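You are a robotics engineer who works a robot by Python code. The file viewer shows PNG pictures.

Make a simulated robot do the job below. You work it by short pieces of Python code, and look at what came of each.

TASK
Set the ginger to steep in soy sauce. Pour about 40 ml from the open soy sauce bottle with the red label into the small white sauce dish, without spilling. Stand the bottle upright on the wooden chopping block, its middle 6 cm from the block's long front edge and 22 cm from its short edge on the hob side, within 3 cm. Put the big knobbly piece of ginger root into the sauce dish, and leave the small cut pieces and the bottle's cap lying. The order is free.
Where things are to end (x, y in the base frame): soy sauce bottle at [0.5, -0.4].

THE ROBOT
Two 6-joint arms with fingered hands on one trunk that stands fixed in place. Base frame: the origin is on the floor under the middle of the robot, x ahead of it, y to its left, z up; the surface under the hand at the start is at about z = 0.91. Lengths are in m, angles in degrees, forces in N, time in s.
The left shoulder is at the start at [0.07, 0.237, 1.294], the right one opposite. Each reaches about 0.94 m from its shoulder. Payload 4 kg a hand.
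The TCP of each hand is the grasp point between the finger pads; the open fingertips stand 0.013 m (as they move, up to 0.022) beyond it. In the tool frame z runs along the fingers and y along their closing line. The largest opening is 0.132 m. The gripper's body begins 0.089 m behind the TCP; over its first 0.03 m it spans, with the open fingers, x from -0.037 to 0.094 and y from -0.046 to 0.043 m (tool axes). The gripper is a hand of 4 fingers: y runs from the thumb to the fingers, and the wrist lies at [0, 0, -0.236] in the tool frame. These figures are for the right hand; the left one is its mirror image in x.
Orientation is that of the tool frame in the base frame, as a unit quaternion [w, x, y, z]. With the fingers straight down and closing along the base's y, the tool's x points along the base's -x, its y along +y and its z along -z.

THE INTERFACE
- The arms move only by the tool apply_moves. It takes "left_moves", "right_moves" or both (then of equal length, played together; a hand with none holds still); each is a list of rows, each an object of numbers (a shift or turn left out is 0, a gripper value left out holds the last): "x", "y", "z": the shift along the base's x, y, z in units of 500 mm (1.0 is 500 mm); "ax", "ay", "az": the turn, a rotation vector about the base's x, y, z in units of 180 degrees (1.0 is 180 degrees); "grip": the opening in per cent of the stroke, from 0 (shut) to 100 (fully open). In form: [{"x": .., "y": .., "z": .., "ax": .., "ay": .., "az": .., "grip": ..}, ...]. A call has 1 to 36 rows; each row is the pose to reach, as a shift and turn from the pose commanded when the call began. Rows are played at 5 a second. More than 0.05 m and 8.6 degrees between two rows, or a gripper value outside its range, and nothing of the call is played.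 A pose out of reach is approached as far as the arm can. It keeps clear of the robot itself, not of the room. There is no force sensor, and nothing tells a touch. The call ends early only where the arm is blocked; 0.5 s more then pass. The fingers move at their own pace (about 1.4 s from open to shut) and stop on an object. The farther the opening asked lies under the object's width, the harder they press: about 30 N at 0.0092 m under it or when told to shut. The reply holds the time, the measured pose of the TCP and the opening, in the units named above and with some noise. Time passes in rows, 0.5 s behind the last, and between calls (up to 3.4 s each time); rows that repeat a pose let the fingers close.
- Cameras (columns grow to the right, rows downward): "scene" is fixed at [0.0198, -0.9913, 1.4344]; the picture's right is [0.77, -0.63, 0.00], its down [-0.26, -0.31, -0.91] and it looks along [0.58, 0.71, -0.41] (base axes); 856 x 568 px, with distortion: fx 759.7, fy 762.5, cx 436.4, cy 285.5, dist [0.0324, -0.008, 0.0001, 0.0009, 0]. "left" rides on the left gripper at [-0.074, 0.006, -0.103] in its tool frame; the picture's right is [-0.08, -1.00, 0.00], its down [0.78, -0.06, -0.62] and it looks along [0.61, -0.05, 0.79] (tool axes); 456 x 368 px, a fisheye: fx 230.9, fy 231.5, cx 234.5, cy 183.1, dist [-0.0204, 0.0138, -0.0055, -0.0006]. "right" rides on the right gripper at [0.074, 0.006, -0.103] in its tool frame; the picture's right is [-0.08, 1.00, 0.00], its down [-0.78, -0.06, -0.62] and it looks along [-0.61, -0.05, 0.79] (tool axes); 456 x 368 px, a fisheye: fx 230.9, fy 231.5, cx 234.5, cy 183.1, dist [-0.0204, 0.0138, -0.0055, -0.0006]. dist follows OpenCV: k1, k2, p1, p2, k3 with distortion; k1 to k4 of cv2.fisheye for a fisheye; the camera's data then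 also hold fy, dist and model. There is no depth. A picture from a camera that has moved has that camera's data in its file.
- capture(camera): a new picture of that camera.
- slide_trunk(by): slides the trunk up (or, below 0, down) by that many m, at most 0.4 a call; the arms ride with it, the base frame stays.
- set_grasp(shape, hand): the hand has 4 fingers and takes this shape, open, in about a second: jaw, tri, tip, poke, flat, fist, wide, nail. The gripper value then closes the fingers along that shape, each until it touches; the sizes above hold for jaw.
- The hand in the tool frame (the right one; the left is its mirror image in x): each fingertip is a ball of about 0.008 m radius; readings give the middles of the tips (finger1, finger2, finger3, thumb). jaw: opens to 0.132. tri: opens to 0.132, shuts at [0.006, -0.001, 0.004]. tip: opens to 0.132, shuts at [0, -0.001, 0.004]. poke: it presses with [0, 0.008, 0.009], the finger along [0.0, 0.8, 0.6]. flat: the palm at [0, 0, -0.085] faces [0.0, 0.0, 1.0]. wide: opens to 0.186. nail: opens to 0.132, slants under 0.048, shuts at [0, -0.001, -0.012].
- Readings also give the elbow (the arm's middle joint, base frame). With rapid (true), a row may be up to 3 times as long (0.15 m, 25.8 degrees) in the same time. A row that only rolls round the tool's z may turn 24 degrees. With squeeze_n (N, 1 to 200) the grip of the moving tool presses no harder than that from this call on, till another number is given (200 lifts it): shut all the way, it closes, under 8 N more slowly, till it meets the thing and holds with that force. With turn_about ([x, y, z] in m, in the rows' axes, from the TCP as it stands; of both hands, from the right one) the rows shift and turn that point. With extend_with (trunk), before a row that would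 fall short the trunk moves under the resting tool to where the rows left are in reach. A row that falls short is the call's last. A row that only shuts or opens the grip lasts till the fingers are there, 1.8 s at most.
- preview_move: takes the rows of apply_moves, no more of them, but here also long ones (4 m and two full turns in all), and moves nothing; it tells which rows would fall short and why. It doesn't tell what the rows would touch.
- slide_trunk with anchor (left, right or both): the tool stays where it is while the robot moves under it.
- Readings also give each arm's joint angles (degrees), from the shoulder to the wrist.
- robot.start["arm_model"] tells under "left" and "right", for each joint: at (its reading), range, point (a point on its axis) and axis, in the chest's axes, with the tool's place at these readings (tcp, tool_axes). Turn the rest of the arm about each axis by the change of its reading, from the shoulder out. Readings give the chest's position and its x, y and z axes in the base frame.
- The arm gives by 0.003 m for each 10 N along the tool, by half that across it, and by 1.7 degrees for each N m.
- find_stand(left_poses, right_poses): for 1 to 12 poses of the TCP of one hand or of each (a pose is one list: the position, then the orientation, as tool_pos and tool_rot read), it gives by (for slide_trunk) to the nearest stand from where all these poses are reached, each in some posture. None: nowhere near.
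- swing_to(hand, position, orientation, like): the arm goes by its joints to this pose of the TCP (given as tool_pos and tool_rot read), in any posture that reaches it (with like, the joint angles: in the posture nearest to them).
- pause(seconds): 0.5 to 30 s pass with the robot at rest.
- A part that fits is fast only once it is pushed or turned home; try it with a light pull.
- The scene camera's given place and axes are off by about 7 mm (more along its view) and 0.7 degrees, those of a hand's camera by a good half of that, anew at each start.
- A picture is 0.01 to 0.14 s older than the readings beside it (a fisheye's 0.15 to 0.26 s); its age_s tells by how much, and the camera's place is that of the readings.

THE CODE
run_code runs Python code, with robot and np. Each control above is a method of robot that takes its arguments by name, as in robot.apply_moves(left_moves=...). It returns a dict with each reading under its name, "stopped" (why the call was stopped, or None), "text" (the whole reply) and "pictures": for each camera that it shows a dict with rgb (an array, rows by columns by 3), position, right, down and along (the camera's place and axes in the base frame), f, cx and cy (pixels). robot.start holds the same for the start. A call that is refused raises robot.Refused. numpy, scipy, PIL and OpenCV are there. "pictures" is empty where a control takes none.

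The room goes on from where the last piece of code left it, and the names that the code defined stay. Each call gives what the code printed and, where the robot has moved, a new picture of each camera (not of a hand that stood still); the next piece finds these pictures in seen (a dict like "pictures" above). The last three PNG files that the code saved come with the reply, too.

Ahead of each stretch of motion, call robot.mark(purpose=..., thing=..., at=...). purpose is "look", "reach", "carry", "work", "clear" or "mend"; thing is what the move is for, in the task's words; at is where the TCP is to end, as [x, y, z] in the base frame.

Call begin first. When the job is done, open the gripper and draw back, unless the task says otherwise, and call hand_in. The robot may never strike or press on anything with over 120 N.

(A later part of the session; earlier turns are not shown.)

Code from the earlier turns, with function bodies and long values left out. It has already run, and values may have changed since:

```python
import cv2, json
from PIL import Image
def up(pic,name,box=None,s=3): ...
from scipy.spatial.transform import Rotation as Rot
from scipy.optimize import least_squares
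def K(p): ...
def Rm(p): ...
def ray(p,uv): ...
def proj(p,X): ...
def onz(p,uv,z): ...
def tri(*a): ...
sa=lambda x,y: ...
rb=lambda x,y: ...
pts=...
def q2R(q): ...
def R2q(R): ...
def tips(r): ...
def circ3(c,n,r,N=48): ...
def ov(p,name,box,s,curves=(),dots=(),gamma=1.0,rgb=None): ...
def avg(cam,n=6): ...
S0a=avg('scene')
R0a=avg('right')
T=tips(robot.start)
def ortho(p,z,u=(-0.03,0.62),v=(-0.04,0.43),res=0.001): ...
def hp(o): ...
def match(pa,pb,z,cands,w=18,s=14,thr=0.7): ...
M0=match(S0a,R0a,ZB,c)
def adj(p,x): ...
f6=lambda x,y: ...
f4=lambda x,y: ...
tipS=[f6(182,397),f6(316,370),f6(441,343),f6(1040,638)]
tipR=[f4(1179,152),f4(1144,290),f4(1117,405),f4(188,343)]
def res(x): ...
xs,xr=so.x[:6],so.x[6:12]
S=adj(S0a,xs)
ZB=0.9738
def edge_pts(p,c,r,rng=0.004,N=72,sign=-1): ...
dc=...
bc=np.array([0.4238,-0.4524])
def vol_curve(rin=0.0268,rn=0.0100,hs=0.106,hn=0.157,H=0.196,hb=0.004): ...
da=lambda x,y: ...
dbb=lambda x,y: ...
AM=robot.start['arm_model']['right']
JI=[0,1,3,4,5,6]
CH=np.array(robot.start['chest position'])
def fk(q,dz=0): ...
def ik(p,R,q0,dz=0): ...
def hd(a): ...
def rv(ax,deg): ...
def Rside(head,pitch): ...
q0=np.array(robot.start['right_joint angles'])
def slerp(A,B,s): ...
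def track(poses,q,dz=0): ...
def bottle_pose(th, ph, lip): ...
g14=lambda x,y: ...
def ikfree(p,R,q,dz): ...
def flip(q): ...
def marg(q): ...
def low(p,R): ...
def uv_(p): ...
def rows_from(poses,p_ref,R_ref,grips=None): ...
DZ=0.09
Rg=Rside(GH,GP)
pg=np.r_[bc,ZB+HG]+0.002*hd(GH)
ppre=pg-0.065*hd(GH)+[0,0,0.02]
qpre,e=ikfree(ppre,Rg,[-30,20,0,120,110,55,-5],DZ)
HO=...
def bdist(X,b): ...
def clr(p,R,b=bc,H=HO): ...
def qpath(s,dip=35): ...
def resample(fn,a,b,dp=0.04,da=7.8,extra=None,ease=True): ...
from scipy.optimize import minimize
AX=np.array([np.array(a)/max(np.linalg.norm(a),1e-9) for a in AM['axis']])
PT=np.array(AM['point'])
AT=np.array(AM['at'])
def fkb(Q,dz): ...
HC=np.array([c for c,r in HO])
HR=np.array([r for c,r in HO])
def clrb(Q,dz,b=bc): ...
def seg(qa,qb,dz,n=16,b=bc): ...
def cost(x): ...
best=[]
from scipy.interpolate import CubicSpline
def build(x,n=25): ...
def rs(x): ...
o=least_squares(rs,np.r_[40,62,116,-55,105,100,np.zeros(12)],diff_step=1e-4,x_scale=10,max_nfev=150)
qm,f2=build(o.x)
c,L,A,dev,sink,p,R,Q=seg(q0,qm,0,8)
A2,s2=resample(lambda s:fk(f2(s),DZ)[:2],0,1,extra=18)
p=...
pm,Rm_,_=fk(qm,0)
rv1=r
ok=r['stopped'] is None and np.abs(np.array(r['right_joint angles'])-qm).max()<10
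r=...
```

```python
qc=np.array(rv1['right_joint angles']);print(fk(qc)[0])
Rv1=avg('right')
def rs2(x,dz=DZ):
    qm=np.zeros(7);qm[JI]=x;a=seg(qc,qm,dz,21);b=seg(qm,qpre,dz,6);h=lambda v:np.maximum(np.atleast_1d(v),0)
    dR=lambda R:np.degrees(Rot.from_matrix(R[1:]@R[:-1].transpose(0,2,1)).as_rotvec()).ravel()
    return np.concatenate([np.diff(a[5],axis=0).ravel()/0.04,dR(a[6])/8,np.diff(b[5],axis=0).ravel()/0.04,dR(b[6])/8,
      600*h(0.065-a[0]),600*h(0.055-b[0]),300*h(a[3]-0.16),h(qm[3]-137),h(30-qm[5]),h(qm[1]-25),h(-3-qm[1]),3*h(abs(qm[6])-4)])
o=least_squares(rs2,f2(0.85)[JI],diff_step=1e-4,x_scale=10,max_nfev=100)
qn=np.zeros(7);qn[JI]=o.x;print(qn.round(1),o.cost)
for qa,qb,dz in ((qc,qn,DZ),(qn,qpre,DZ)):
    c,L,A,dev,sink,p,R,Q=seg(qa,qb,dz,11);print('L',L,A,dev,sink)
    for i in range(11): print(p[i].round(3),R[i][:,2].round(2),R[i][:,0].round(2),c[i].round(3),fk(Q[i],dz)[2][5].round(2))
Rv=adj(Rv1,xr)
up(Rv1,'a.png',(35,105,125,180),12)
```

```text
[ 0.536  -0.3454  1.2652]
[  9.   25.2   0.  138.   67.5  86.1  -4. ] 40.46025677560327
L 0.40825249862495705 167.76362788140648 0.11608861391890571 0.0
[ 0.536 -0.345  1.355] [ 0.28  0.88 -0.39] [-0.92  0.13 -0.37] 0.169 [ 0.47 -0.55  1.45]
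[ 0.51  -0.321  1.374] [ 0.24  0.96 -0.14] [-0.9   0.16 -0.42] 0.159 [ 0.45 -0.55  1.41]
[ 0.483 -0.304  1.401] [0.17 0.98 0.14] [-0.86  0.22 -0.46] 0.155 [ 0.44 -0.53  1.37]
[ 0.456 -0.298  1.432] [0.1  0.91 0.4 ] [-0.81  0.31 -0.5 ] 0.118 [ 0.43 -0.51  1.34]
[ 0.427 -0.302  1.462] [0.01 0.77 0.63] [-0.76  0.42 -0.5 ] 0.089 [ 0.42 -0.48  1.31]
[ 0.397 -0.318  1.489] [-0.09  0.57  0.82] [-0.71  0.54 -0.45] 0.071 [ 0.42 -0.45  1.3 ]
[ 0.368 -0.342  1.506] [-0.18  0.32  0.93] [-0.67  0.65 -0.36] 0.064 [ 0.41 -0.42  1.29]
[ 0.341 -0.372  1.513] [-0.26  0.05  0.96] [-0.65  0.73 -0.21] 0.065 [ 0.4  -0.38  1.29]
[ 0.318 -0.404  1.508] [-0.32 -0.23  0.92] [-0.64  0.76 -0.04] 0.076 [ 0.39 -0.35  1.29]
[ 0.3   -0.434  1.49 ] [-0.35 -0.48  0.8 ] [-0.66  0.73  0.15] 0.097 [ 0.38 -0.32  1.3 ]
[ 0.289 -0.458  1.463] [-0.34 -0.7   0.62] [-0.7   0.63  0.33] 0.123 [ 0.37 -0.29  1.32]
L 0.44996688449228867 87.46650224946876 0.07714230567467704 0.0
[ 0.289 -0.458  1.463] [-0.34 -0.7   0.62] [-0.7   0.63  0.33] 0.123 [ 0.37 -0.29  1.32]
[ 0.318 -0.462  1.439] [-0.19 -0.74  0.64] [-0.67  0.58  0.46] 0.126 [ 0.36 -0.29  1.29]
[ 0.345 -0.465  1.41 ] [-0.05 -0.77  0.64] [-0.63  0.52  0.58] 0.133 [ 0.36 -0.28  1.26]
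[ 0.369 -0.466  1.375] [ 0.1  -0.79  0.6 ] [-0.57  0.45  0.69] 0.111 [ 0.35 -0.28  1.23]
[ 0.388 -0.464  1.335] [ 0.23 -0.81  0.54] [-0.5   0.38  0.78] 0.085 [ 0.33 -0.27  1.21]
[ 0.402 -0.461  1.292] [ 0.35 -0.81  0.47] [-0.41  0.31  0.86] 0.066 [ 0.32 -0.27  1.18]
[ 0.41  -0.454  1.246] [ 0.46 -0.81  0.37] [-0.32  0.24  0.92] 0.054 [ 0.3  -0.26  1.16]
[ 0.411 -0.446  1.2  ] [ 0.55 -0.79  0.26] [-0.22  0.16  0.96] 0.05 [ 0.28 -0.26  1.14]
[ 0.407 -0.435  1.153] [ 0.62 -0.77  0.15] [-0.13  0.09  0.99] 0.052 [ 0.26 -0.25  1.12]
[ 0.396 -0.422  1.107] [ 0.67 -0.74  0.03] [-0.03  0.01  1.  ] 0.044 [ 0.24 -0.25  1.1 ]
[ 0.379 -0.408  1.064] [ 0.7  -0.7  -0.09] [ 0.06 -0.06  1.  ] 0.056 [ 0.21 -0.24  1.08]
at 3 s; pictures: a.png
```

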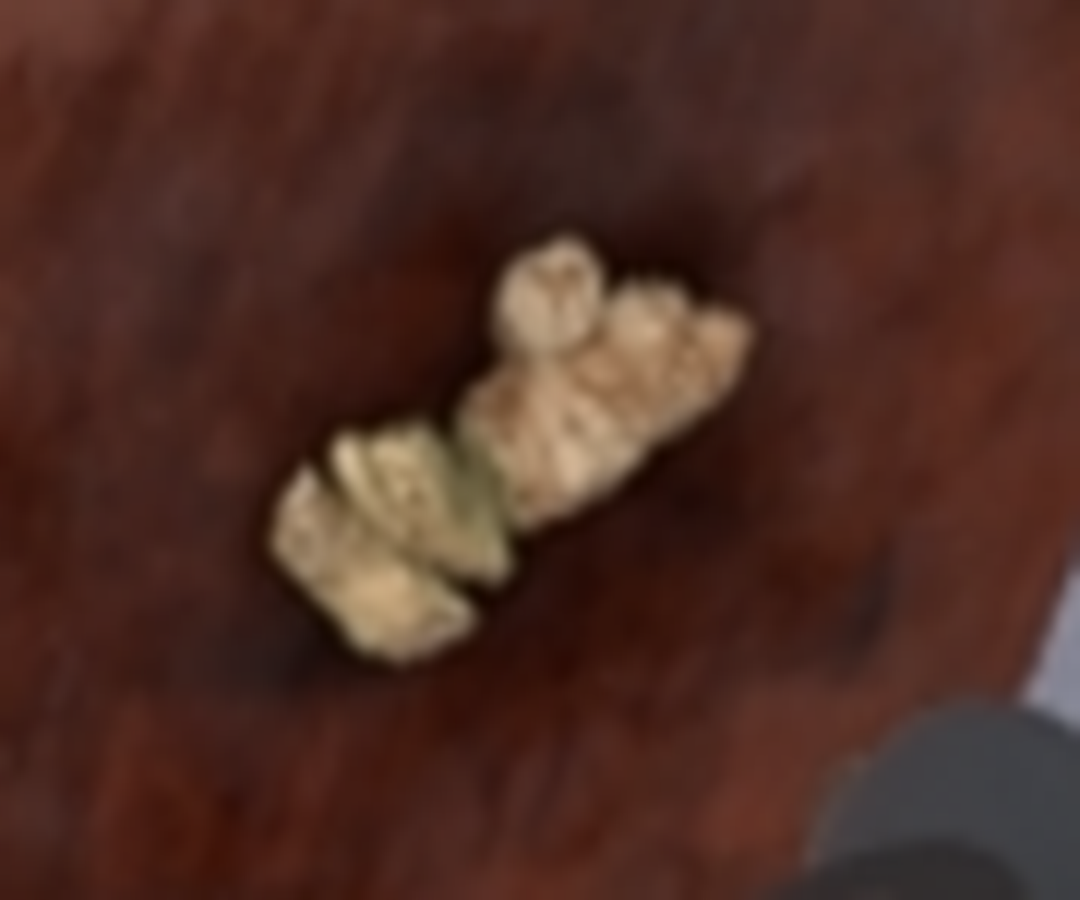

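```python
def rs(x):
    qm,f=build(x);a=seg(qc,qm,DZ,10);Q=f(np.linspace(0,1,17)[:,None]);c,p,R=clrb(Q,DZ)
    dR=Rot.from_matrix(R[1:]@R[:-1].transpose(0,2,1)).as_rotvec();h=lambda v:np.maximum(np.atleast_1d(v),0)
    return np.concatenate([np.diff(p,axis=0).ravel()/0.04,np.degrees(dR).ravel()/8,np.diff(Q,axis=0).ravel()/16,
      np.diff(a[5],axis=0).ravel()/0.04,np.degrees(Rot.from_matrix(a[6][1:]@a[6][:-1].transpose(0,2,1)).as_rotvec()).ravel()/8,np.diff(a[7],axis=0).ravel()/32,
      600*h(0.065-a[0]),600*h(0.055-c),300*h(a[3]-0.12),300*h(a[4]-0.01),h(Q[:,3]-136),h(30-Q[:,5]),h(Q[:,5]-108),h(Q[:,1]-55),h(-3-Q[:,1]),h(-55-Q[:,0]),3*h(abs(qm[4])-11)])
o=least_squares(rs,np.r_[-10,50,133,8,35,55,np.zeros(12)],diff_step=1e-4,x_scale=10,max_nfev=150)
qm,f2=build(o.x);print(qm.round(1),o.cost)
c,L,A,dev,sink,p,R,Q=seg(qc,qm,DZ,8);print('L',L,A,dev,sink,c.round(3),p)
pm,Rm_,_=fk(qm,DZ)
for s in ([-70,130,0,133,90,50,0],[-70,130,0,133,-90,-50,0]): print(ikfree(pm,Rm_,s,DZ))
A2,s2=resample(lambda s:fk(f2(s),DZ)[:2],0,1,extra=12)
for (p,R),s in zip(A2,s2): print(round(s,2),p.round(3),uv_(p).round(2),R[:,2].round(2),f2(s).round()[JI],clrb(f2(s)[None],DZ)[0].round(3))
```

```text
[  1.1  55.1   0.  125.9  11.   29.9  51.8] 17.62473894611326
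L 0.1611709801585116 62.08414324783826 0.02778902809091106 0.006414508802658148 [0.169 0.148 0.137 0.12  0.091 0.073 0.065 0.069] [[ 0.536  -0.3454  1.3552]
 [ 0.5328 -0.3318  1.3492]
 [ 0.5295 -0.3147  1.3487]
 [ 0.5258 -0.2956  1.354 ]
 [ 0.521  -0.2759  1.365 ]
 [ 0.5146 -0.2569  1.3814]
 [ 0.506  -0.2397  1.4026]
 [ 0.4947 -0.2256  1.4275]]
(array([-34.5742, 124.9292,   0.    , 125.9397,  82.7267,  85.5294,
        -2.8663]), np.float64(0.0007997570382998635))
(array([-34.5545, 124.9141,   0.    , 125.9533, -97.2782, -85.4988,
       177.1371]), np.float64(0.01717607345822756))
0.03 [ 0.491 -0.226  1.419] [ 0.34 -0.07  1.42] [0.41 0.65 0.63] [ -1.  53. 127.  13.  30.  49.] [0.063]
0.08 [ 0.484 -0.23   1.402] [ 0.33 -0.07  1.4 ] [0.44 0.58 0.69] [ -5.  48. 128.  18.  31.  43.] [0.053]
0.15 [ 0.475 -0.238  1.382] [ 0.32 -0.07  1.38] [0.49 0.47 0.73] [-10.  43. 130.  23.  31.  36.] [0.059]
0.21 [ 0.465 -0.249  1.362] [ 0.31 -0.07  1.36] [0.55 0.36 0.76] [-15.  38. 131.  29.  32.  30.] [0.077]
0.28 [ 0.456 -0.263  1.341] [ 0.29 -0.07  1.34] [0.6  0.25 0.76] [-20.  34. 133.  34.  33.  25.] [0.101]
0.34 [ 0.445 -0.278  1.32 ] [ 0.27 -0.06  1.32] [0.65 0.13 0.75] [-25.  30. 134.  38.  35.  20.] [0.115]
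0.41 [ 0.434 -0.296  1.298] [ 0.25 -0.06  1.3 ] [0.7  0.01 0.71] [-29.  26. 135.  43.  37.  17.] [0.112]
0.47 [ 0.423 -0.314  1.276] [ 0.23 -0.05  1.28] [ 0.73 -0.1   0.67] [-33.  22. 135.  48.  38.  14.] [0.107]
0.54 [ 0.412 -0.334  1.254] [ 0.21 -0.05  1.25] [ 0.76 -0.22  0.61] [-36.  19. 136.  53.  40.  11.] [0.091]
0.61 [ 0.401 -0.353  1.231] [ 0.19 -0.04  1.23] [ 0.77 -0.33  0.55] [-39.  16. 136.  58.  42.   8.] [0.074]
0.67 [ 0.392 -0.371  1.207] [ 0.17 -0.03  1.21] [ 0.77 -0.43  0.47] [-40.  14. 136.  64.  44.   6.] [0.057]
0.74 [ 0.385 -0.387  1.182] [ 0.15 -0.03  1.18] [ 0.77 -0.52  0.38] [-41.  11. 136.  71.  45.   3.] [0.054]
0.8 [ 0.38  -0.4    1.155] [ 0.14 -0.02  1.16] [ 0.75 -0.6   0.28] [-41.   9. 136.  78.  46.   0.] [0.062]
0.86 [ 0.378 -0.408  1.127] [ 0.13 -0.02  1.13] [ 0.74 -0.65  0.17] [-41.   7. 135.  85.  46.  -3.] [0.064]
0.93 [ 0.377 -0.412  1.098] [ 0.13 -0.02  1.1 ] [ 0.72 -0.69  0.06] [-40.   4. 135.  93.  47.  -7.] [0.057]
0.98 [ 0.378 -0.41   1.075] [ 0.13 -0.02  1.08] [ 0.71 -0.7  -0.04] [-40.   2. 134.  99.  47. -10.] [0.055]
1.0 [ 0.379 -0.408  1.064] [ 0.13 -0.02  1.06] [ 0.7  -0.7  -0.09] [-39.   1. 134. 103.  47. -12.] [0.056]
at 3 s; pictures: none, as the robot has not moved
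```

```python
def mk(kind):
  def rs(x):
    qm,f=build(x);a=seg(qc,qm,DZ,14);Q=f(np.linspace(0,1,15)[:,None]);c,p,R=clrb(Q,DZ)
    dR=Rot.from_matrix(R[1:]@R[:-1].transpose(0,2,1)).as_rotvec();h=lambda v:np.maximum(np.atleast_1d(v),0)
    return np.concatenate([np.diff(p,axis=0).ravel()/0.04,np.degrees(dR).ravel()/8,np.diff(Q,axis=0).ravel()/16,
      np.diff(a[5],axis=0).ravel()/0.04,np.degrees(Rot.from_matrix(a[6][1:]@a[6][:-1].transpose(0,2,1)).as_rotvec()).ravel()/8,np.diff(a[7],axis=0).ravel()/32,
      600*h(0.06-a[0]),600*h(0.055-c),300*h(a[3]-0.12),300*h(a[4]-0.01),h(Q[:,3]-138),h(28-Q[:,5]),h(Q[:,5]-108),3*h(qm[1]-28),h(-3-Q[:,1]),h(-55-Q[:,0]),3*h(abs(qm[4])-11) if kind==5 else 3*h(abs(qm[6])-4)])
  return rs
sol={}
for kind in (5,7):
    o=least_squares(mk(kind),np.r_[0,27,136,10,35,3,np.zeros(12)],diff_step=1e-4,x_scale=10,max_nfev=150)
    qm,f2=build(o.x);print(qm.round(1),o.cost);sol[kind]=o.x
    c,L,A,dev,sink,p,R,Q=seg(qc,qm,DZ,8);print('L',L,A,dev,sink,c.round(3),p)
    A2,s2=resample(lambda s:fk(f2(s),DZ)[:2],0,1,extra=12)
    for (p,R),s in zip(A2,s2): print(round(s,2),p.round(3),R[:,2].round(2),f2(s).round()[JI],clrb(f2(s)[None],DZ)[0].round(3))
```

```text
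[  8.2  28.    0.  134.8  11.   27.9  44.2] 21.26039263138584
L 0.2686237195635059 89.41639524280333 0.049849223960934205 0.005336427717842707 [0.169 0.142 0.127 0.084 0.062 0.06  0.074 0.108] [[ 0.536  -0.3454  1.3552]
 [ 0.5273 -0.3262  1.3498]
 [ 0.5188 -0.3008  1.3554]
 [ 0.5088 -0.2734  1.3725]
 [ 0.4954 -0.2481  1.4003]
 [ 0.4772 -0.2285  1.4364]
 [ 0.4531 -0.2175  1.4776]
 [ 0.4227 -0.2168  1.5196]]
0.03 [ 0.424 -0.222  1.507] [0.2  0.33 0.92] [  6.  27. 135.  13.  29.  42.] [0.11]
0.09 [ 0.426 -0.235  1.482] [0.25 0.25 0.93] [  1.  24. 136.  18.  30.  37.] [0.119]
0.16 [ 0.426 -0.251  1.452] [0.33 0.15 0.93] [ -5.  21. 136.  23.  32.  32.] [0.123]
0.23 [ 0.425 -0.268  1.421] [0.4  0.05 0.92] [-11.  18. 137.  28.  34.  28.] [0.13]
0.3 [ 0.423 -0.285  1.39 ] [ 0.47 -0.05  0.88] [-16.  16. 137.  33.  35.  24.] [0.142]
0.37 [ 0.419 -0.302  1.359] [ 0.54 -0.15  0.83] [-21.  14. 137.  38.  37.  21.] [0.139]
0.43 [ 0.413 -0.319  1.328] [ 0.6  -0.24  0.77] [-26.  12. 138.  44.  38.  18.] [0.129]
0.5 [ 0.407 -0.336  1.297] [ 0.65 -0.32  0.69] [-30.  10. 138.  49.  39.  15.] [0.113]
0.56 [ 0.4   -0.353  1.266] [ 0.68 -0.41  0.6 ] [-34.   8. 138.  55.  40.  12.] [0.092]
0.63 [ 0.393 -0.368  1.235] [ 0.71 -0.49  0.51] [-36.   7. 138.  62.  42.   9.] [0.071]
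0.7 [ 0.387 -0.382  1.203] [ 0.72 -0.56  0.41] [-38.   6. 138.  69.  43.   6.] [0.056]
0.77 [ 0.382 -0.394  1.171] [ 0.73 -0.62  0.3 ] [-40.   5. 137.  76.  44.   2.] [0.059]
0.84 [ 0.38  -0.403  1.138] [ 0.73 -0.66  0.18] [-40.   4. 136.  84.  45.  -2.] [0.063]
0.91 [ 0.379 -0.408  1.105] [ 0.72 -0.69  0.06] [-40.   3. 135.  92.  46.  -6.] [0.056]
0.97 [ 0.379 -0.409  1.077] [ 0.71 -0.7  -0.04] [-39.   2. 135.  99.  47. -10.] [0.056]
1.0 [ 0.379 -0.408  1.064] [ 0.7  -0.7  -0.09] [-39.   1. 134. 103.  47. -12.] [0.056]
[  8.1  28.    0.  134.9  67.   27.9  -4. ] 19.148724774595518
L 0.19675639755903934 111.59715965631256 0.02612616966558011 0.0 [0.169 0.154 0.127 0.084 0.062 0.06  0.075 0.109] [[ 0.536  -0.3454  1.3552]
 [ 0.5328 -0.3247  1.3767]
 [ 0.5284 -0.313   1.4046]
 [ 0.522  -0.3092  1.4332]
 [ 0.5132 -0.3101  1.4592]
 [ 0.5019 -0.3119  1.4817]
 [ 0.4874 -0.3119  1.5023]
 [ 0.4679 -0.3095  1.5232]]
0.03 [ 0.468 -0.314  1.509] [ 0.39 -0.06  0.92] [  6.  27. 135.  67.  29.  -4.] [0.11]
0.09 [ 0.468 -0.324  1.481] [ 0.43 -0.12  0.9 ] [  2.  25. 136.  68.  32.  -5.] [0.116]
0.17 [ 0.465 -0.336  1.446] [ 0.47 -0.2   0.86] [ -3.  22. 136.  68.  34.  -5.] [0.124]
0.24 [ 0.46  -0.348  1.411] [ 0.51 -0.28  0.81] [ -8.  20. 137.  69.  37.  -6.] [0.127]
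0.31 [ 0.452 -0.36   1.376] [ 0.55 -0.35  0.76] [-13.  18. 137.  70.  39.  -6.] [0.12]
0.38 [ 0.443 -0.371  1.342] [ 0.59 -0.42  0.69] [-18.  15. 138.  71.  42.  -6.] [0.105]
0.45 [ 0.432 -0.381  1.308] [ 0.62 -0.48  0.62] [-23.  13. 138.  72.  44.  -5.] [0.095]
0.52 [ 0.42  -0.391  1.273] [ 0.64 -0.54  0.54] [-27.  11. 138.  74.  45.  -5.] [0.077]
0.6 [ 0.408 -0.399  1.239] [ 0.66 -0.6   0.45] [-31.   9. 138.  77.  46.  -5.] [0.062]
0.67 [ 0.398 -0.407  1.204] [ 0.68 -0.65  0.35] [-34.   7. 138.  81.  47.  -5.] [0.053]
0.75 [ 0.389 -0.412  1.169] [ 0.69 -0.68  0.25] [-36.   6. 137.  85.  48.  -6.] [0.059]
0.83 [ 0.384 -0.414  1.136] [ 0.7  -0.7   0.14] [-38.   4. 136.  90.  48.  -7.] [0.062]
0.91 [ 0.381 -0.413  1.102] [ 0.7  -0.71  0.04] [-39.   3. 135.  96.  48.  -9.] [0.055]
0.97 [ 0.38  -0.41   1.077] [ 0.7  -0.71 -0.05] [-39.   2. 135. 100.  47. -11.] [0.055]
1.0 [ 0.379 -0.408  1.064] [ 0.7  -0.7  -0.09] [-39.   1. 134. 103.  47. -12.] [0.056]
at 3 s; pictures: none, as the robot has not moved
```

```python
qm,f2=build(sol[7]);pm,Rm_,_=fk(qm,DZ)
robot.mark(purpose='reach',thing='soy sauce bottle',at=[float(v) for v in pg])
r=robot.slide_trunk(by=DZ);print(r['stopped'],r['right_tool_pos'],r['right_joint angles'],r['chest position'])
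if r['stopped'] is None:
    try:
        r=robot.swing_to(hand='right',position=[float(v) for v in pm],orientation=R2q(Rm_),like=[float(v) for v in qm]);print(r['text'])
    except robot.Refused as e: print('refused',e)
```

```text
None [0.535, -0.344, 1.354] [-12.1, 115.3, 0.0, 96.9, 5.3, 61.9, 61.1] [0.0006, -0.0004, 1.3807]
refused it found no way there; nothing moved
at 5 s; pictures: scene, right, left
```

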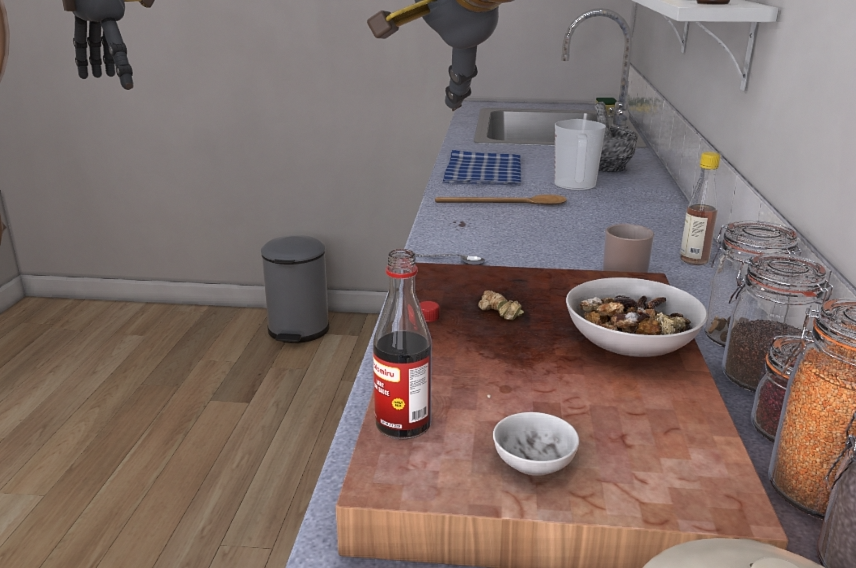

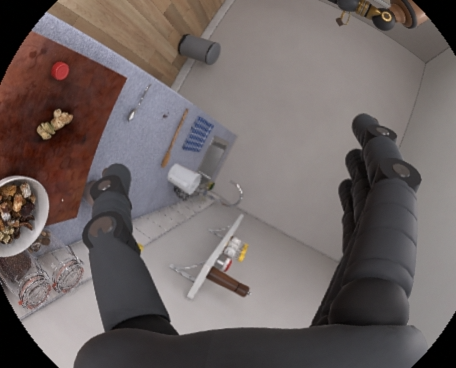

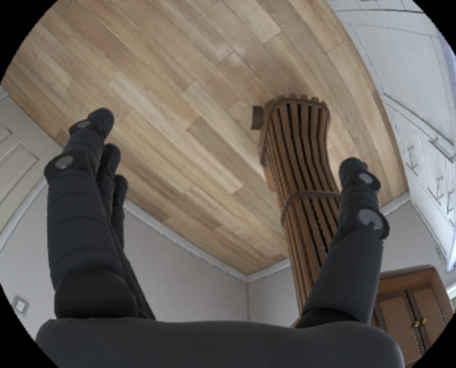

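```python
def cur(r): return np.array(r['right_tool_pos']),q2R(r['right_tool_rot'])
rl=r;pc,Rc=cur(rl);qc=np.array(rl['right_joint angles']);DZ=0.0876
Rv2=avg('right');Sv2=avg('scene')
B1,_=resample(lambda s:fk(qc+(qm-qc)*s,DZ)[:2],0,1,extra=12,ease=False)
B2,_=resample(lambda s:fk(f2(s),DZ)[:2],0,1,extra=12,ease=False)
rw=rows_from(B1+B2,pc,Rc);print(len(B1),len(rw),[round(np.linalg.norm([x['ax'],x['ay'],x['az']]),2) for x in rw])
print(robot.preview_move(right_moves=rw)['text'])
print(robot.preview_move(right_moves=rw[:len(B1)])['text'])
print(robot.find_stand(right_poses=[list(ppre)+R2q(Rg),list(pg)+R2q(Rg)])['text'])
print(robot.find_stand(right_poses=[list(pm)+R2q(Rm_)])['text'])
```

```text
15 28 [np.float64(0.04), np.float64(0.08), np.float64(0.13), np.float64(0.17), np.float64(0.21), np.float64(0.25), np.float64(0.29), np.float64(0.34), np.float64(0.38), np.float64(0.42), np.float64(0.46), np.float64(0.5), np.float64(0.54), np.float64(0.57), np.float64(0.6), np.float64(0.63), np.float64(0.65), np.float64(0.67), np.float64(0.7), np.float64(0.72), np.float64(0.75), np.float64(0.77), np.float64(0.8), np.float64(0.82), np.float64(0.85), np.float64(0.88), np.float64(0.9), np.float64(0.93)]
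right hand would fall short: row 13, 14, 15, 16, 17, 18, 19, 20, 21, 22, 23, 24, 25, 26, 27, 28 (row 13: joint 5 at its end (1 is at the shoulder); short by 0.01 m and 6.0 degrees; another posture of the arm reaches the last pose; with extend_with the robot looks for a place from which the rows are in reach)
right fingertips at the last pose, as now bent (base frame): [[0.332, -0.466, 1.085], [0.33, -0.464, 1.062], [0.329, -0.463, 1.04], [0.435, -0.358, 1.063]]
right hand would fall short: row 13, 14, 15 (row 13: joint 5 at its end (1 is at the shoulder); short by 0.01 m and 6.0 degrees; another posture of the arm reaches the last pose; with extend_with the robot looks for a place from which the rows are in reach)
right fingertips at the last pose, as now bent (base frame): [[0.406, -0.347, 1.551], [0.421, -0.363, 1.545], [0.436, -0.379, 1.539], [0.518, -0.257, 1.508]]
by: 0.0
by: 0.0
at 5 s; pictures: scene
```

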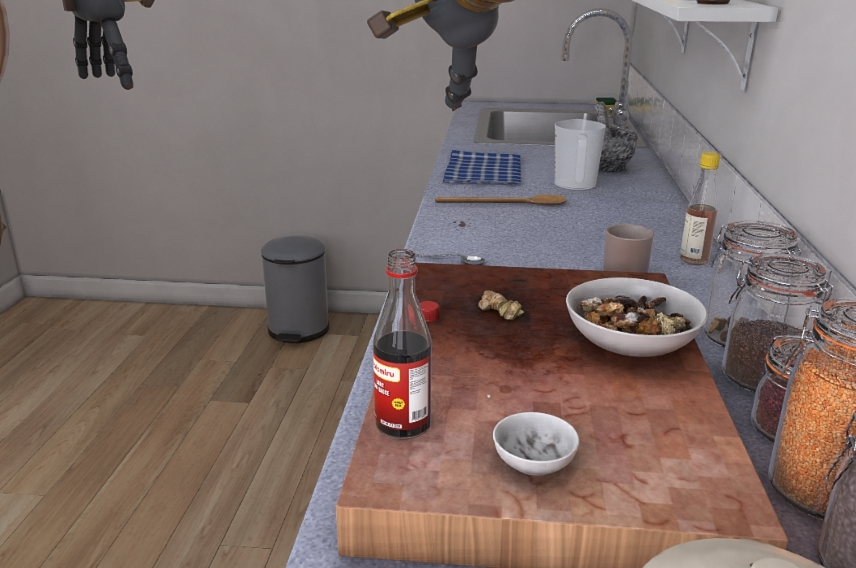

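```python
def detJ(q,dz):
    a,B,pt=fk(q,dz);J=[];Rc_=np.eye(3)
    for i in range(7):
        if i==2: continue
        w=Rc_@AX[i];J.append(np.r_[np.cross(w,a-pt[i]),w]);Rc_=Rc_@rv(AX[i],q[i]-AT[i])
    return np.linalg.det(np.array(J))
print([(q2,round(detJ(np.array([0,q2,0,110,5,60,60.]),DZ),5)) for q2 in (80,88,90,92,100)])
print(fk(qc,DZ)[0]-pc)
def test(ways,dz=DZ,off=None,extra=None,verbose=False):
    ways=np.array(ways,float);t=np.r_[0,np.cumsum(np.abs(np.diff(ways,axis=0)).max(1))];t/=t[-1]
    from scipy.interpolate import PchipInterpolator
    f=PchipInterpolator(t,ways)
    def fn(s):
        q=f(s);p,R,_=fk(q,dz)
        if off is not None: p=p+np.array(off)*np.exp(-((q[1]-90)/15)**2)
        return p,R
    Pp,sv=resample(fn,0,1,extra=extra,ease=False)
    if len(Pp)>36: return 'too long %d'%len(Pp)
    tx=robot.preview_move(right_moves=rows_from(Pp,pc,Rc))['text'].split('\n')[0]
    return len(Pp),round(clrb(f(np.linspace(0,1,40)),dz)[0].min(),3),tx[:200]
qe=np.array([-5,22,0,136,45,40,20.])
for w1,w2 in (([10,105,0,110,5,55,55],[5,75,0,115,15,50,45]),([15,105,0,115,5,55,55],[0,75,0,120,15,50,45])):
  for off in (None,(0,-0.002,0),(0,-0.004,0),(-0.003,-0.006,0)):
    print(off,test([qc,w1,w2,qe],off=off))
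```

```text
[(80, np.float64(0.00496)), (88, np.float64(0.001)), (90, np.float64(0.0)), (92, np.float64(-0.00099)), (100, np.float64(-0.00495))]
[ 0.0012 -0.0022  0.0016]
None (18, np.float64(0.044), 'every row is in reach')
(0, -0.002, 0) (18, np.float64(0.044), 'every row is in reach')
(0, -0.004, 0) (18, np.float64(0.044), 'every row is in reach')
(-0.003, -0.006, 0) (18, np.float64(0.044), "right hand would fall short: row 6, 7, 8, 9, 10 (row 6: the arm can't take that pose from this posture; short by 0.004 m and 5.0 degrees; another posture of the arm reaches the last pose; with extend_")
None (20, np.float64(0.046), 'every row is in reach')
(0, -0.002, 0) (20, np.float64(0.046), 'every row is in reach')
(0, -0.004, 0) (20, np.float64(0.046), "right hand would fall short: row 8, 9 (row 8: the arm can't take that pose from this posture; short by 0.009 m and 4.0 degrees; another posture of the arm reaches the last pose; with extend_with the r")
(-0.003, -0.006, 0) (20, np.float64(0.046), "right hand would fall short: row 7, 8, 9, 10, 11, 12, 13, 14, 15, 16, 17, 18, 19, 20 (row 7: the arm can't take that pose from this posture; short by 0.008 m and 3.0 degrees; another posture of the ar")
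at 5 s; pictures: scene
```

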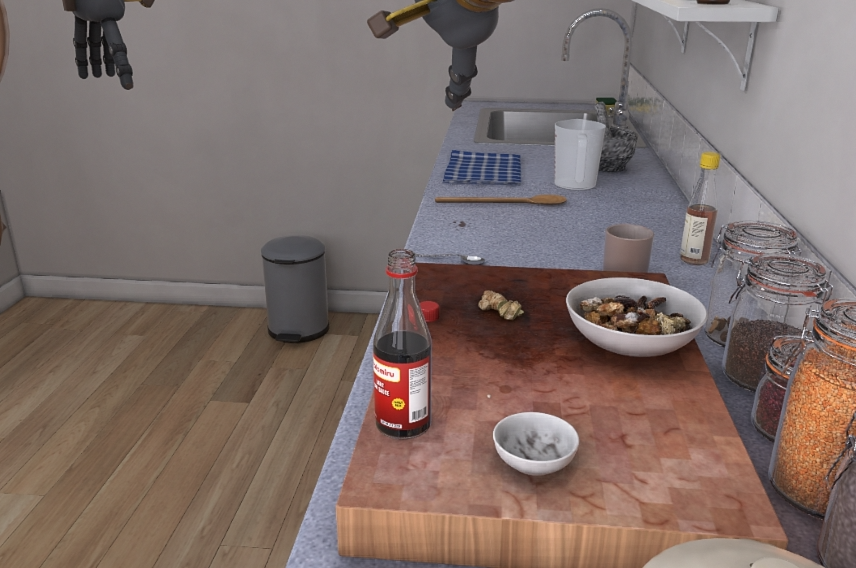

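```python
qpre,e=ikfree(ppre,Rg,qpre,DZ)
def bld(x):
    W=np.zeros((4,7));W[:,JI]=x.reshape(4,6)
    return CubicSpline([0,0.16,0.32,0.55,0.78,1],np.vstack([qc,W,qpre]),bc_type='natural')
def rs(x):
    f=bld(x);Q=f(np.linspace(0,1,31));c,p,R=clrb(Q,DZ);W=x.reshape(4,6)
    dR=Rot.from_matrix(R[1:]@R[:-1].transpose(0,2,1)).as_rotvec();h=lambda v:np.maximum(np.atleast_1d(v),0)
    return np.concatenate([np.diff(p,axis=0).ravel()/0.04,np.degrees(dR).ravel()/8,np.diff(Q,axis=0).ravel()/16,np.diff(p,2,axis=0).ravel()/0.02,
      600*h(0.055-c),h(Q[:,3]-137),h(32-Q[:,5]),h(-3-Q[:,1]),h(-55-Q[:,0]),[W[0,1]-103,W[1,1]-77],h(W[1,0]-W[0,0]+4),h(W[1,2]-W[0,2]-6)])
o=least_squares(rs,np.array([[10,103,112,5,55,55],[5,77,118,15,50,45],[-5,30,136,40,40,22],[-35,10,136,70,42,5.]]).ravel(),x_scale=10,max_nfev=200)
f3=bld(o.x);print(o.cost,o.x.reshape(4,6).round())
def fn3(off):
    def fn(s):
        q=f3(s);p,R,_=fk(q,DZ);return p+np.array(off)*np.exp(-((q[1]-90)/15)**2),R
    return fn
A3,s3=resample(fn3((0,0,0)),0,1,extra=20)
for (p,R),s in zip(A3,s3): print(round(s,2),p.round(3),R[:,2].round(2),f3(s).round()[JI],clrb(f3(s)[None],DZ)[0].round(3),fk(f3(s),DZ)[2][5].round(2))
for off in ((0,0,0),(0,0.002,0),(0,0.004,0),(0,-0.002,0),(0,-0.004,0)):
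    A,_=resample(fn3(off),0,1,extra=20);print(off,len(A),robot.preview_move(right_moves=rows_from(A,pc,Rc))['text'].split('\n')[0][:220])
```

```text
15.232956258484995 [[-12. 103. 125.  28.  36.  46.]
 [-19.  77. 131.  38.  33.  30.]
 [-37.  44. 136.  50.  39.  12.]
 [-45.  16. 137.  67.  42.   3.]]
0.01 [ 0.535 -0.331  1.355] [ 0.29  0.89 -0.35] [-12. 115. 100.   7.  59.  60.] [0.166] [ 0.47 -0.54  1.44]
0.04 [ 0.53  -0.3    1.355] [ 0.31  0.91 -0.28] [-12. 113. 105.  12.  54.  57.] [0.165] [ 0.46 -0.51  1.42]
0.07 [ 0.52  -0.262  1.354] [ 0.33  0.92 -0.19] [-12. 111. 112.  17.  48.  54.] [0.173] [ 0.44 -0.48  1.4 ]
0.12 [ 0.505 -0.225  1.352] [ 0.35  0.93 -0.1 ] [-12. 108. 119.  23.  41.  50.] [0.15] [ 0.42 -0.45  1.37]
0.17 [ 0.489 -0.199  1.35 ] [0.38 0.92 0.  ] [-12. 102. 126.  29.  35.  45.] [0.126] [ 0.4  -0.42  1.35]
0.21 [ 0.478 -0.19   1.348] [0.41 0.9  0.12] [-14.  95. 129.  33.  32.  40.] [0.104] [ 0.38 -0.4   1.32]
0.26 [ 0.474 -0.193  1.346] [0.44 0.87 0.23] [-16.  88. 131.  35.  32.  36.] [0.082] [ 0.37 -0.4   1.29]
0.3 [ 0.471 -0.201  1.341] [0.48 0.81 0.34] [-18.  80. 131.  37.  32.  31.] [0.063] [ 0.36 -0.39  1.26]
0.34 [ 0.466 -0.212  1.332] [0.52 0.73 0.43] [-21.  73. 132.  39.  34.  27.] [0.054] [ 0.34 -0.39  1.23]
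0.39 [ 0.46  -0.224  1.321] [0.57 0.64 0.5 ] [-24.  66. 132.  41.  35.  24.] [0.06] [ 0.32 -0.38  1.2 ]
0.43 [ 0.452 -0.236  1.307] [0.63 0.54 0.56] [-28.  60. 133.  44.  36.  20.] [0.078] [ 0.3  -0.36  1.18]
0.48 [ 0.444 -0.25   1.293] [0.68 0.44 0.59] [-31.  54. 134.  46.  37.  17.] [0.102] [ 0.28 -0.35  1.15]
0.52 [ 0.435 -0.265  1.278] [0.74 0.32 0.6 ] [-35.  48. 135.  48.  38.  14.] [0.107] [ 0.26 -0.34  1.14]
0.56 [ 0.425 -0.282  1.263] [0.78 0.2  0.59] [-38.  42. 136.  51.  39.  12.] [0.11] [ 0.24 -0.33  1.12]
0.6 [ 0.416 -0.298  1.248] [0.82 0.08 0.57] [-40.  36. 136.  53.  40.  10.] [0.105] [ 0.22 -0.32  1.11]
0.65 [ 0.407 -0.316  1.232] [ 0.84 -0.05  0.54] [-42.  31. 137.  55.  40.   8.] [0.092] [ 0.21 -0.3   1.1 ]
0.69 [ 0.398 -0.333  1.216] [ 0.85 -0.17  0.5 ] [-44.  25. 137.  58.  41.   6.] [0.078] [ 0.2  -0.29  1.1 ]
0.73 [ 0.39  -0.35   1.199] [ 0.85 -0.28  0.45] [-45.  20. 137.  62.  41.   5.] [0.061] [ 0.19 -0.28  1.09]
0.78 [ 0.383 -0.366  1.181] [ 0.83 -0.39  0.39] [-45.  16. 137.  67.  42.   3.] [0.054] [ 0.19 -0.27  1.09]
0.82 [ 0.378 -0.381  1.162] [ 0.81 -0.49  0.32] [-45.  12. 137.  72.  43.   1.] [0.058] [ 0.19 -0.27  1.09]
0.86 [ 0.375 -0.394  1.141] [ 0.79 -0.57  0.24] [-44.   9. 136.  79.  44.  -2.] [0.066] [ 0.19 -0.26  1.09]
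0.91 [ 0.374 -0.403  1.119] [ 0.76 -0.64  0.14] [-43.   6. 136.  86.  45.  -5.] [0.064] [ 0.2  -0.25  1.08]
0.95 [ 0.376 -0.408  1.094] [ 0.73 -0.68  0.04] [-41.   4. 135.  94.  46.  -8.] [0.058] [ 0.2  -0.25  1.08]
0.98 [ 0.378 -0.409  1.074] [ 0.71 -0.7  -0.04] [-40.   2. 135. 100.  47. -11.] [0.057] [ 0.21 -0.24  1.08]
1.0 [ 0.379 -0.408  1.064] [ 0.7  -0.7  -0.09] [-39.   1. 135. 103.  47. -12.] [0.056] [ 0.21 -0.24  1.08]
(0, 0, 0) 25 every row is in reach
(0, 0.002, 0) 25 right hand would fall short: row 13, 14, 15, 16, 17, 18, 19, 20, 21, 22, 23, 24, 25 (row 13: joint 1 at its end (1 is at the shoulder); short by 0.009 m and 3.0 degrees; another posture of the arm reaches the last pose; 
(0, 0.004, 0) 25 right hand would fall short: row 13, 14, 15, 16, 17, 18, 19, 20, 21, 22, 23, 24, 25 (row 13: joint 1 at its end (1 is at the shoulder); short by 0.009 m and 3.0 degrees; another posture of the arm reaches the last pose; 
(0, -0.002, 0) 25 every row is in reach
(0, -0.004, 0) 25 every row is in reach
at 5 s; pictures: scene
```

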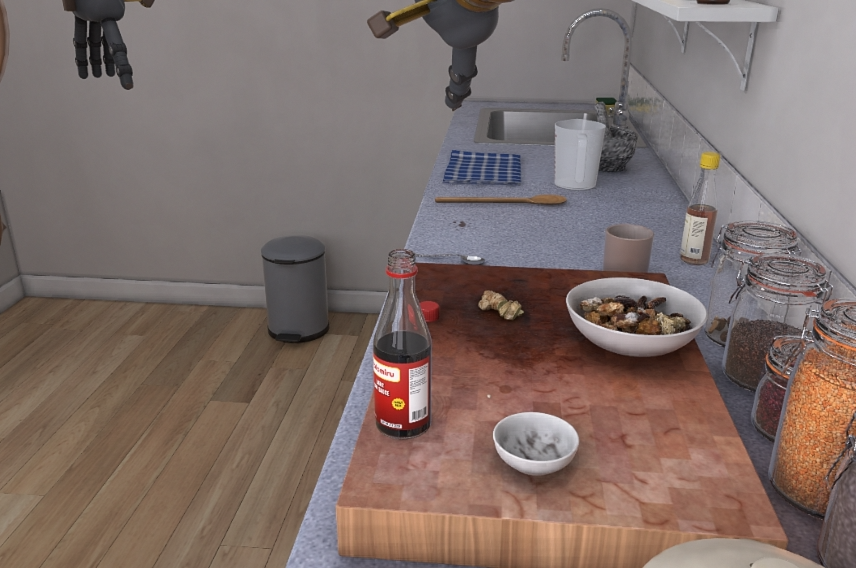

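```python
A,_=resample(fn3((0,-0.0025,0)),0,1,extra=20)
CMD=[pc.copy(),Rc.copy()]
def go(poses,grips=None,show=True,**kw):
    global rl
    r=robot.apply_moves(right_moves=rows_from(poses,CMD[0],CMD[1],grips),**kw);rl=r
    p,R=cur(r);ep=p-poses[-1][0];ea=np.degrees(Rot.from_matrix(R@poses[-1][1].T).as_rotvec())
    if r['stopped'] is None and np.linalg.norm(ep)<0.008: CMD[0],CMD[1]=np.array(poses[-1][0]).copy(),poses[-1][1].copy()
    else: CMD[0],CMD[1]=p,R;print(r['text'])
    if show: print('t',r['time'],'stopped',r['stopped'],'pos',p,'err',ep,ea.round(2),'grip',r['right_grip_width'],'q',r['right_joint angles'],'chest z',r['chest position'][2])
    return r
robot.mark(purpose='reach',thing='soy sauce bottle',at=[float(v) for v in pg])
r=go(A)
```

```text
t 10.8 stopped None pos [ 0.3791 -0.4095  1.0659] err [-0.0001 -0.0017  0.0021] [-0.01 -0.35  0.32] grip 0.132 q [-39.0, 3.1, 0.0, 134.3, 103.8, 47.9, -11.3] chest z 1.383
at 11 s; pictures: scene, right
```

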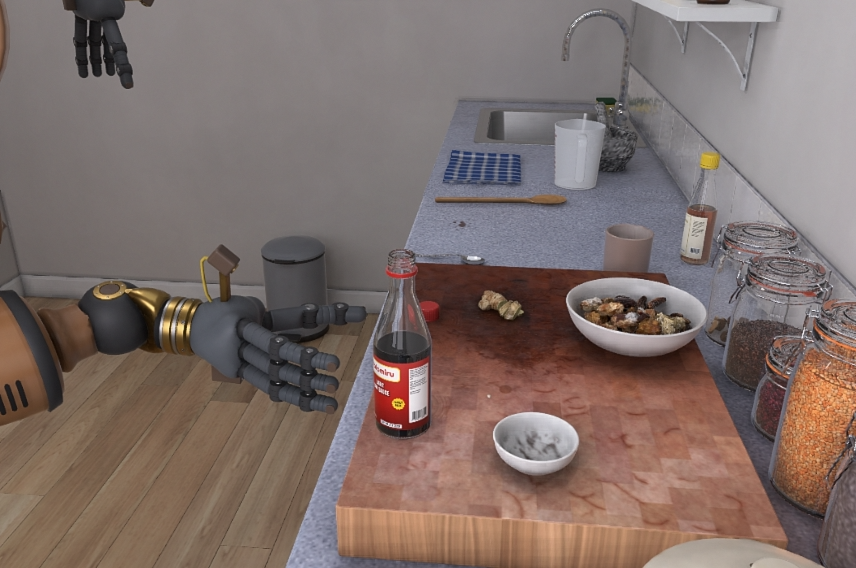

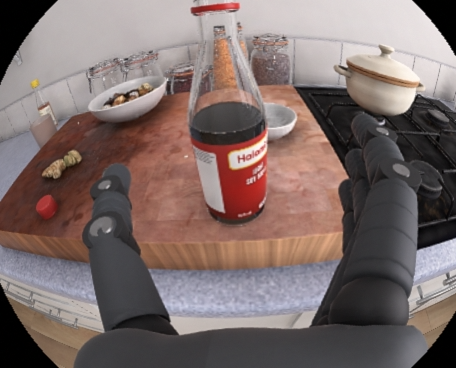

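```python
Rp_=avg('right');Sp_=avg('scene');rpre=robot.capture(camera='scene')
print({k:rpre[k] for k in rpre if k.startswith('right_tool')})
Rp=adj(Rp_,xr);Sp=adj(Sp_,xs)
prof=[(0.001,0.027),(0.006,0.0296),(0.093,0.0296),(0.100,0.0268),(0.157,0.0125),(0.178,0.015)]
ov(Rp,'a.png',(160,0,320,240),6,[circ3([*bc,ZB+h],[0,0,1],r) for h,r in prof]+[circ3(dc,[0,0,1],0.042)],[],0.8)
T1=tips(rl)
ov(Sp,'b.png',(180,235,450,445),5,[circ3(t,t-S['position'],0.008) for t in T1],T1,0.7)
```

```text
{}
at 11 s; pictures: a.png, b.png
```

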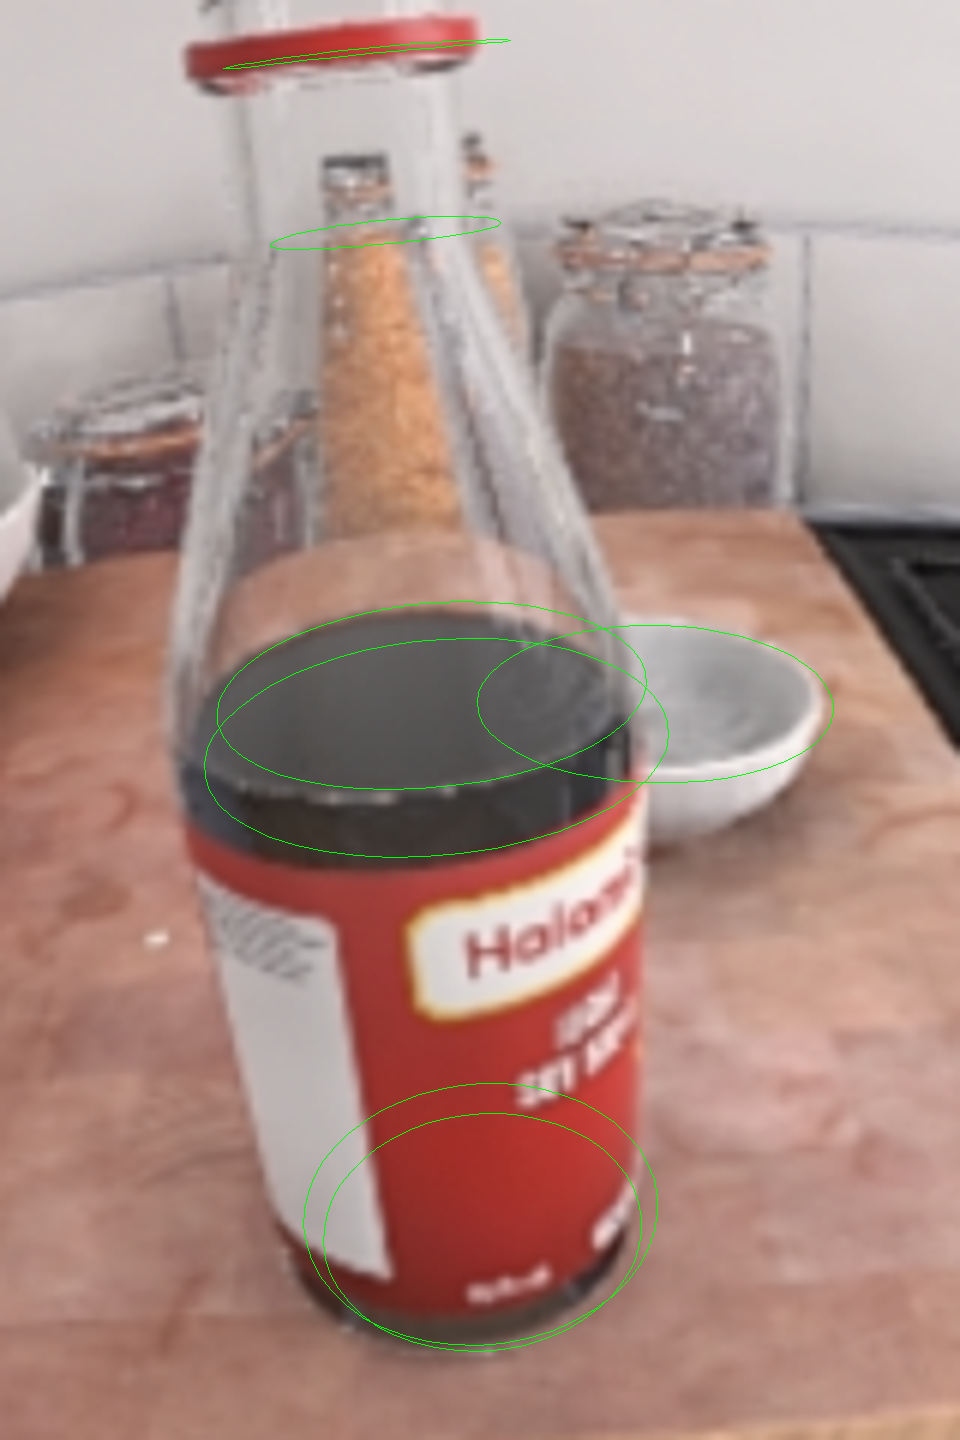

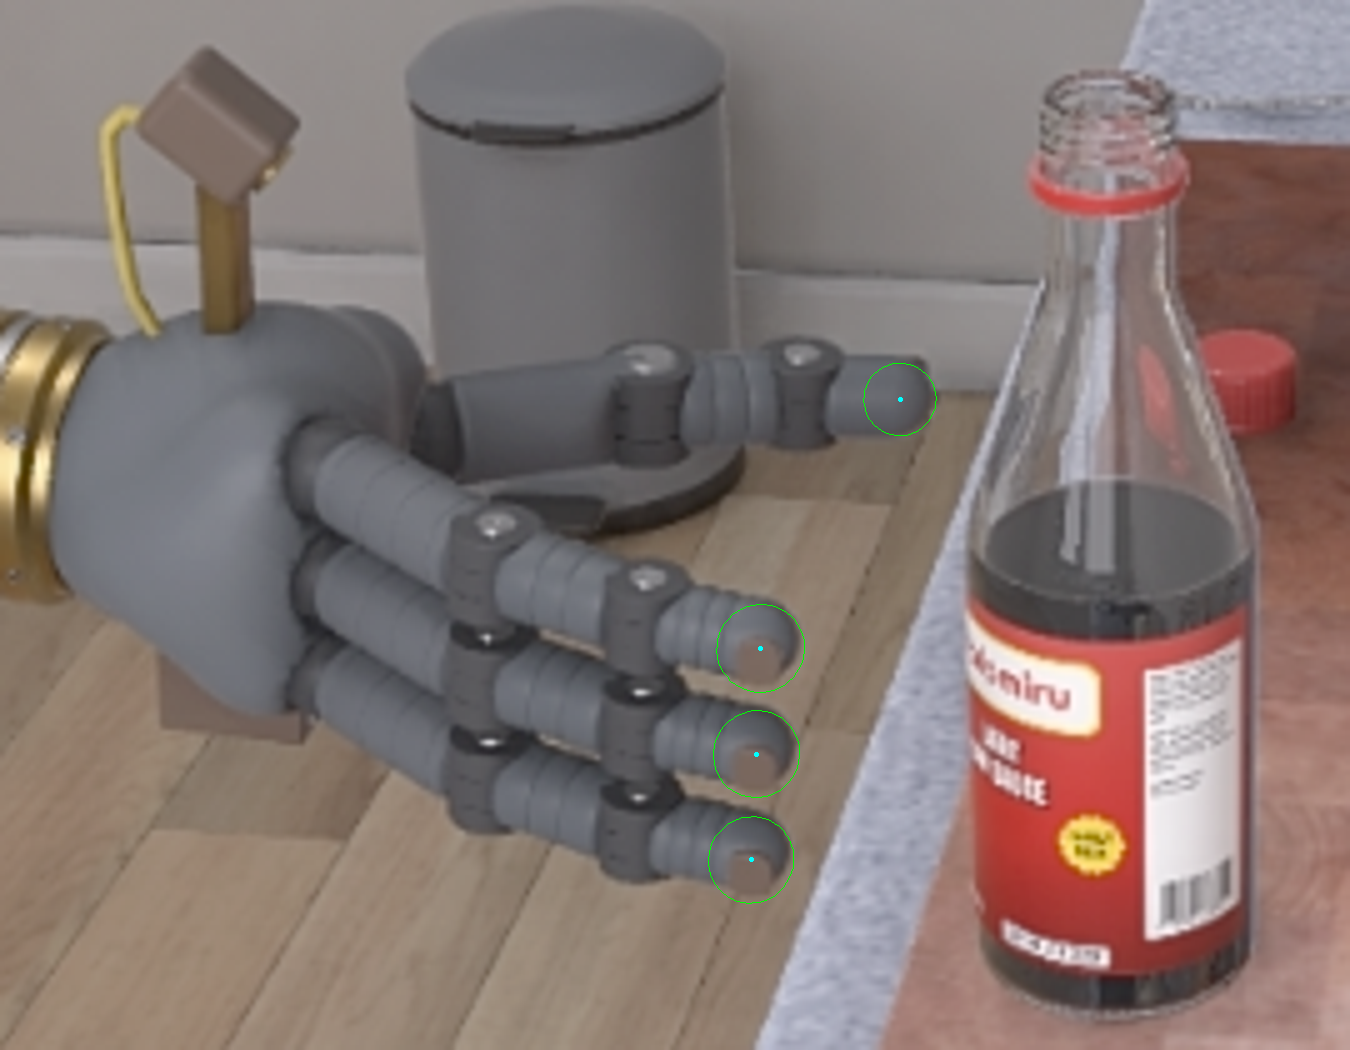

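```python
def matches(pa_raw,xa,pb_raw,xb,cands,thr=0.8,s=8):
    return [(a,b) for a,b,_ in match(adj(pa_raw,xa),adj(pb_raw,xb),ZB,cands,s=s,thr=thr)]
o3,_=ortho(adj(Rv1,xr),ZB);o4,_=ortho(adj(Rp_,xr),ZB);o5,_=ortho(adj(Rv2,xr),ZB);o1,_=ortho(S,ZB)
Image.fromarray(np.vstack([np.hstack([o1,o3]),np.hstack([o4,o5])])).save('a.png')
grid=[(i,j) for i in range(55,600,25) for j in range(65,405,25)]
def okS(i,j):
    if j<135 and i>115: return False
    if 70<i<225 and 150<j<285: return False
    if i>300 and j>240: return False
    if 395<i<540 and 120<j<230: return False
    return True
g=[c for c in grid if okS(*c)]
MM=[(R0a,[(a,b) for a,b,_ in M0])]+[(p,matches(S0a,xs,p,xr,g)) for p in (Rv1,Rv2,Rp_)]
print([len(m) for _,m in MM])
f5=lambda x,y:(180+x/5-.5,235+y/5-.5)
tipS1=[f5(757,640),f5(753,748),f5(748,854),f5(898,397)]
def rays(p,uv):
    uv=np.array(uv,float).reshape(-1,1,2)
    n=(cv2.fisheye.undistortPoints(uv,K(p),np.array(p['dist'])) if p['model']=='fisheye' else cv2.undistortPoints(uv,K(p),np.array(p['dist'])))[:,0]
    return np.c_[n,np.ones(len(n))]@Rm(p)
def onzs(p,uv,z):
    d=rays(p,uv);return p['position']+d*((z-p['position'][2])/d[:,2])[:,None]
def res(x):
    s=adj(S0a,x[:6]);z=x[12];o=[]
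    for k,(p,m) in enumerate(MM):
        r=adj(adj(p,x[6:12]),x[13+6*k:19+6*k]);a=[u for u,v in m];b=[v for u,v in m]
        o+=list((proj(r,onzs(s,a,z))-np.array(b)).ravel()/0.5)
    o+=list((proj(s,T)-tipS).ravel()/1.0)+list((proj(s,T1)-tipS1).ravel()/1.0)+list((proj(adj(R0a,x[6:12]),T)-tipR).ravel()/1.5)
    o+=list(x[:3]/[0.004,0.004,0.007])+list(x[3:6]/0.008)+list(x[6:9]/0.003)+list(x[9:12]/0.005)
    o+=list((x[13:].reshape(-1,6)/[.0007,.0007,.0007,.002,.002,.002]).ravel())
    return np.array(o)
so=least_squares(res,np.r_[xs,xr,ZB,np.zeros(24)],loss='cauchy',x_scale=0.01)
print(so.x[:13],so.x[13:].reshape(-1,6));print(np.median(np.abs(so.fun[:-60])),so.fun[-60:-24].round(1))
xs2,xr2,ZB2=so.x[:6],so.x[6:12],so.x[12]
S2=adj(S0a,xs2);Rr2=adj(adj(R0a,xr2),so.x[13:19]);Rp2=adj(adj(Rp_,xr2),so.x[31:37]);Rv1c=adj(adj(Rv1,xr2),so.x[19:25]);Rv2c=adj(adj(Rv2,xr2),so.x[25:31])
for k,(a,b) in pts.items(): print(k,tri((S2,a),(Rr2,b)))
print('ring',tri((S2,(375+400/15-.5,240+470/15-.5)),(Rp2,(160+331/6-.5,50/6-.5))))
```

```text
[96, 21, 15, 31]
[-0.0005  0.0003 -0.0127 -0.0013 -0.0093  0.0062 -0.001   0.0004 -0.0001
  0.0012 -0.0066 -0.0028  0.9705] [[-0.0001  0.      0.0001  0.0004  0.0004 -0.0002]
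 [ 0.     -0.     -0.0003 -0.0004 -0.0001  0.0001]
 [ 0.     -0.0003 -0.0003 -0.0008  0.0002 -0.0007]
 [-0.0003  0.0018  0.0013  0.0008 -0.0005  0.0002]]
0.1237633449717066 [-0.4  0.1  0.1 -0.1 -0.2 -0.3 -0.8  0.5  0.5  0.6  0.4  0.1  0.3  0.
 -0.3  0.1 -0.  -0.2  0.1 -0.1  0.1 -0.1  0.7  1.2 -0.1  0.1 -1.8 -0.2
 -1.2  0.8 -0.3  0.1 -0.   0.2 -1.3 -0.6]
c_front_hob (array([ 0.3004, -0.5142,  0.9718]), [np.float64(0.0001), np.float64(0.0001)])
c_back_hob (array([ 0.5831, -0.7964,  0.9689]), [np.float64(0.0006), np.float64(0.0006)])
c_back_far (array([ 1.0111, -0.3713,  0.9663]), [np.float64(0.0016), np.float64(0.0016)])
crumb (array([ 0.5371, -0.4661,  0.9723]), [np.float64(0.0001), np.float64(0.0001)])
spot (array([ 0.5626, -0.4669,  0.9723]), [np.float64(0.0001), np.float64(0.0001)])
mouth (array([ 0.4241, -0.4517,  1.1684]), [np.float64(0.0009), np.float64(0.0009)])
dish (array([ 0.4899, -0.5812,  0.9995]), [np.float64(0.0014), np.float64(0.0014)])
bowl (array([ 0.766 , -0.4882,  1.0214]), [np.float64(0.0055), np.float64(0.0055)])
ring (array([ 0.4269, -0.4492,  1.1501]), [np.float64(0.0003), np.float64(0.0003)])
at 11 s; pictures: a.png
```

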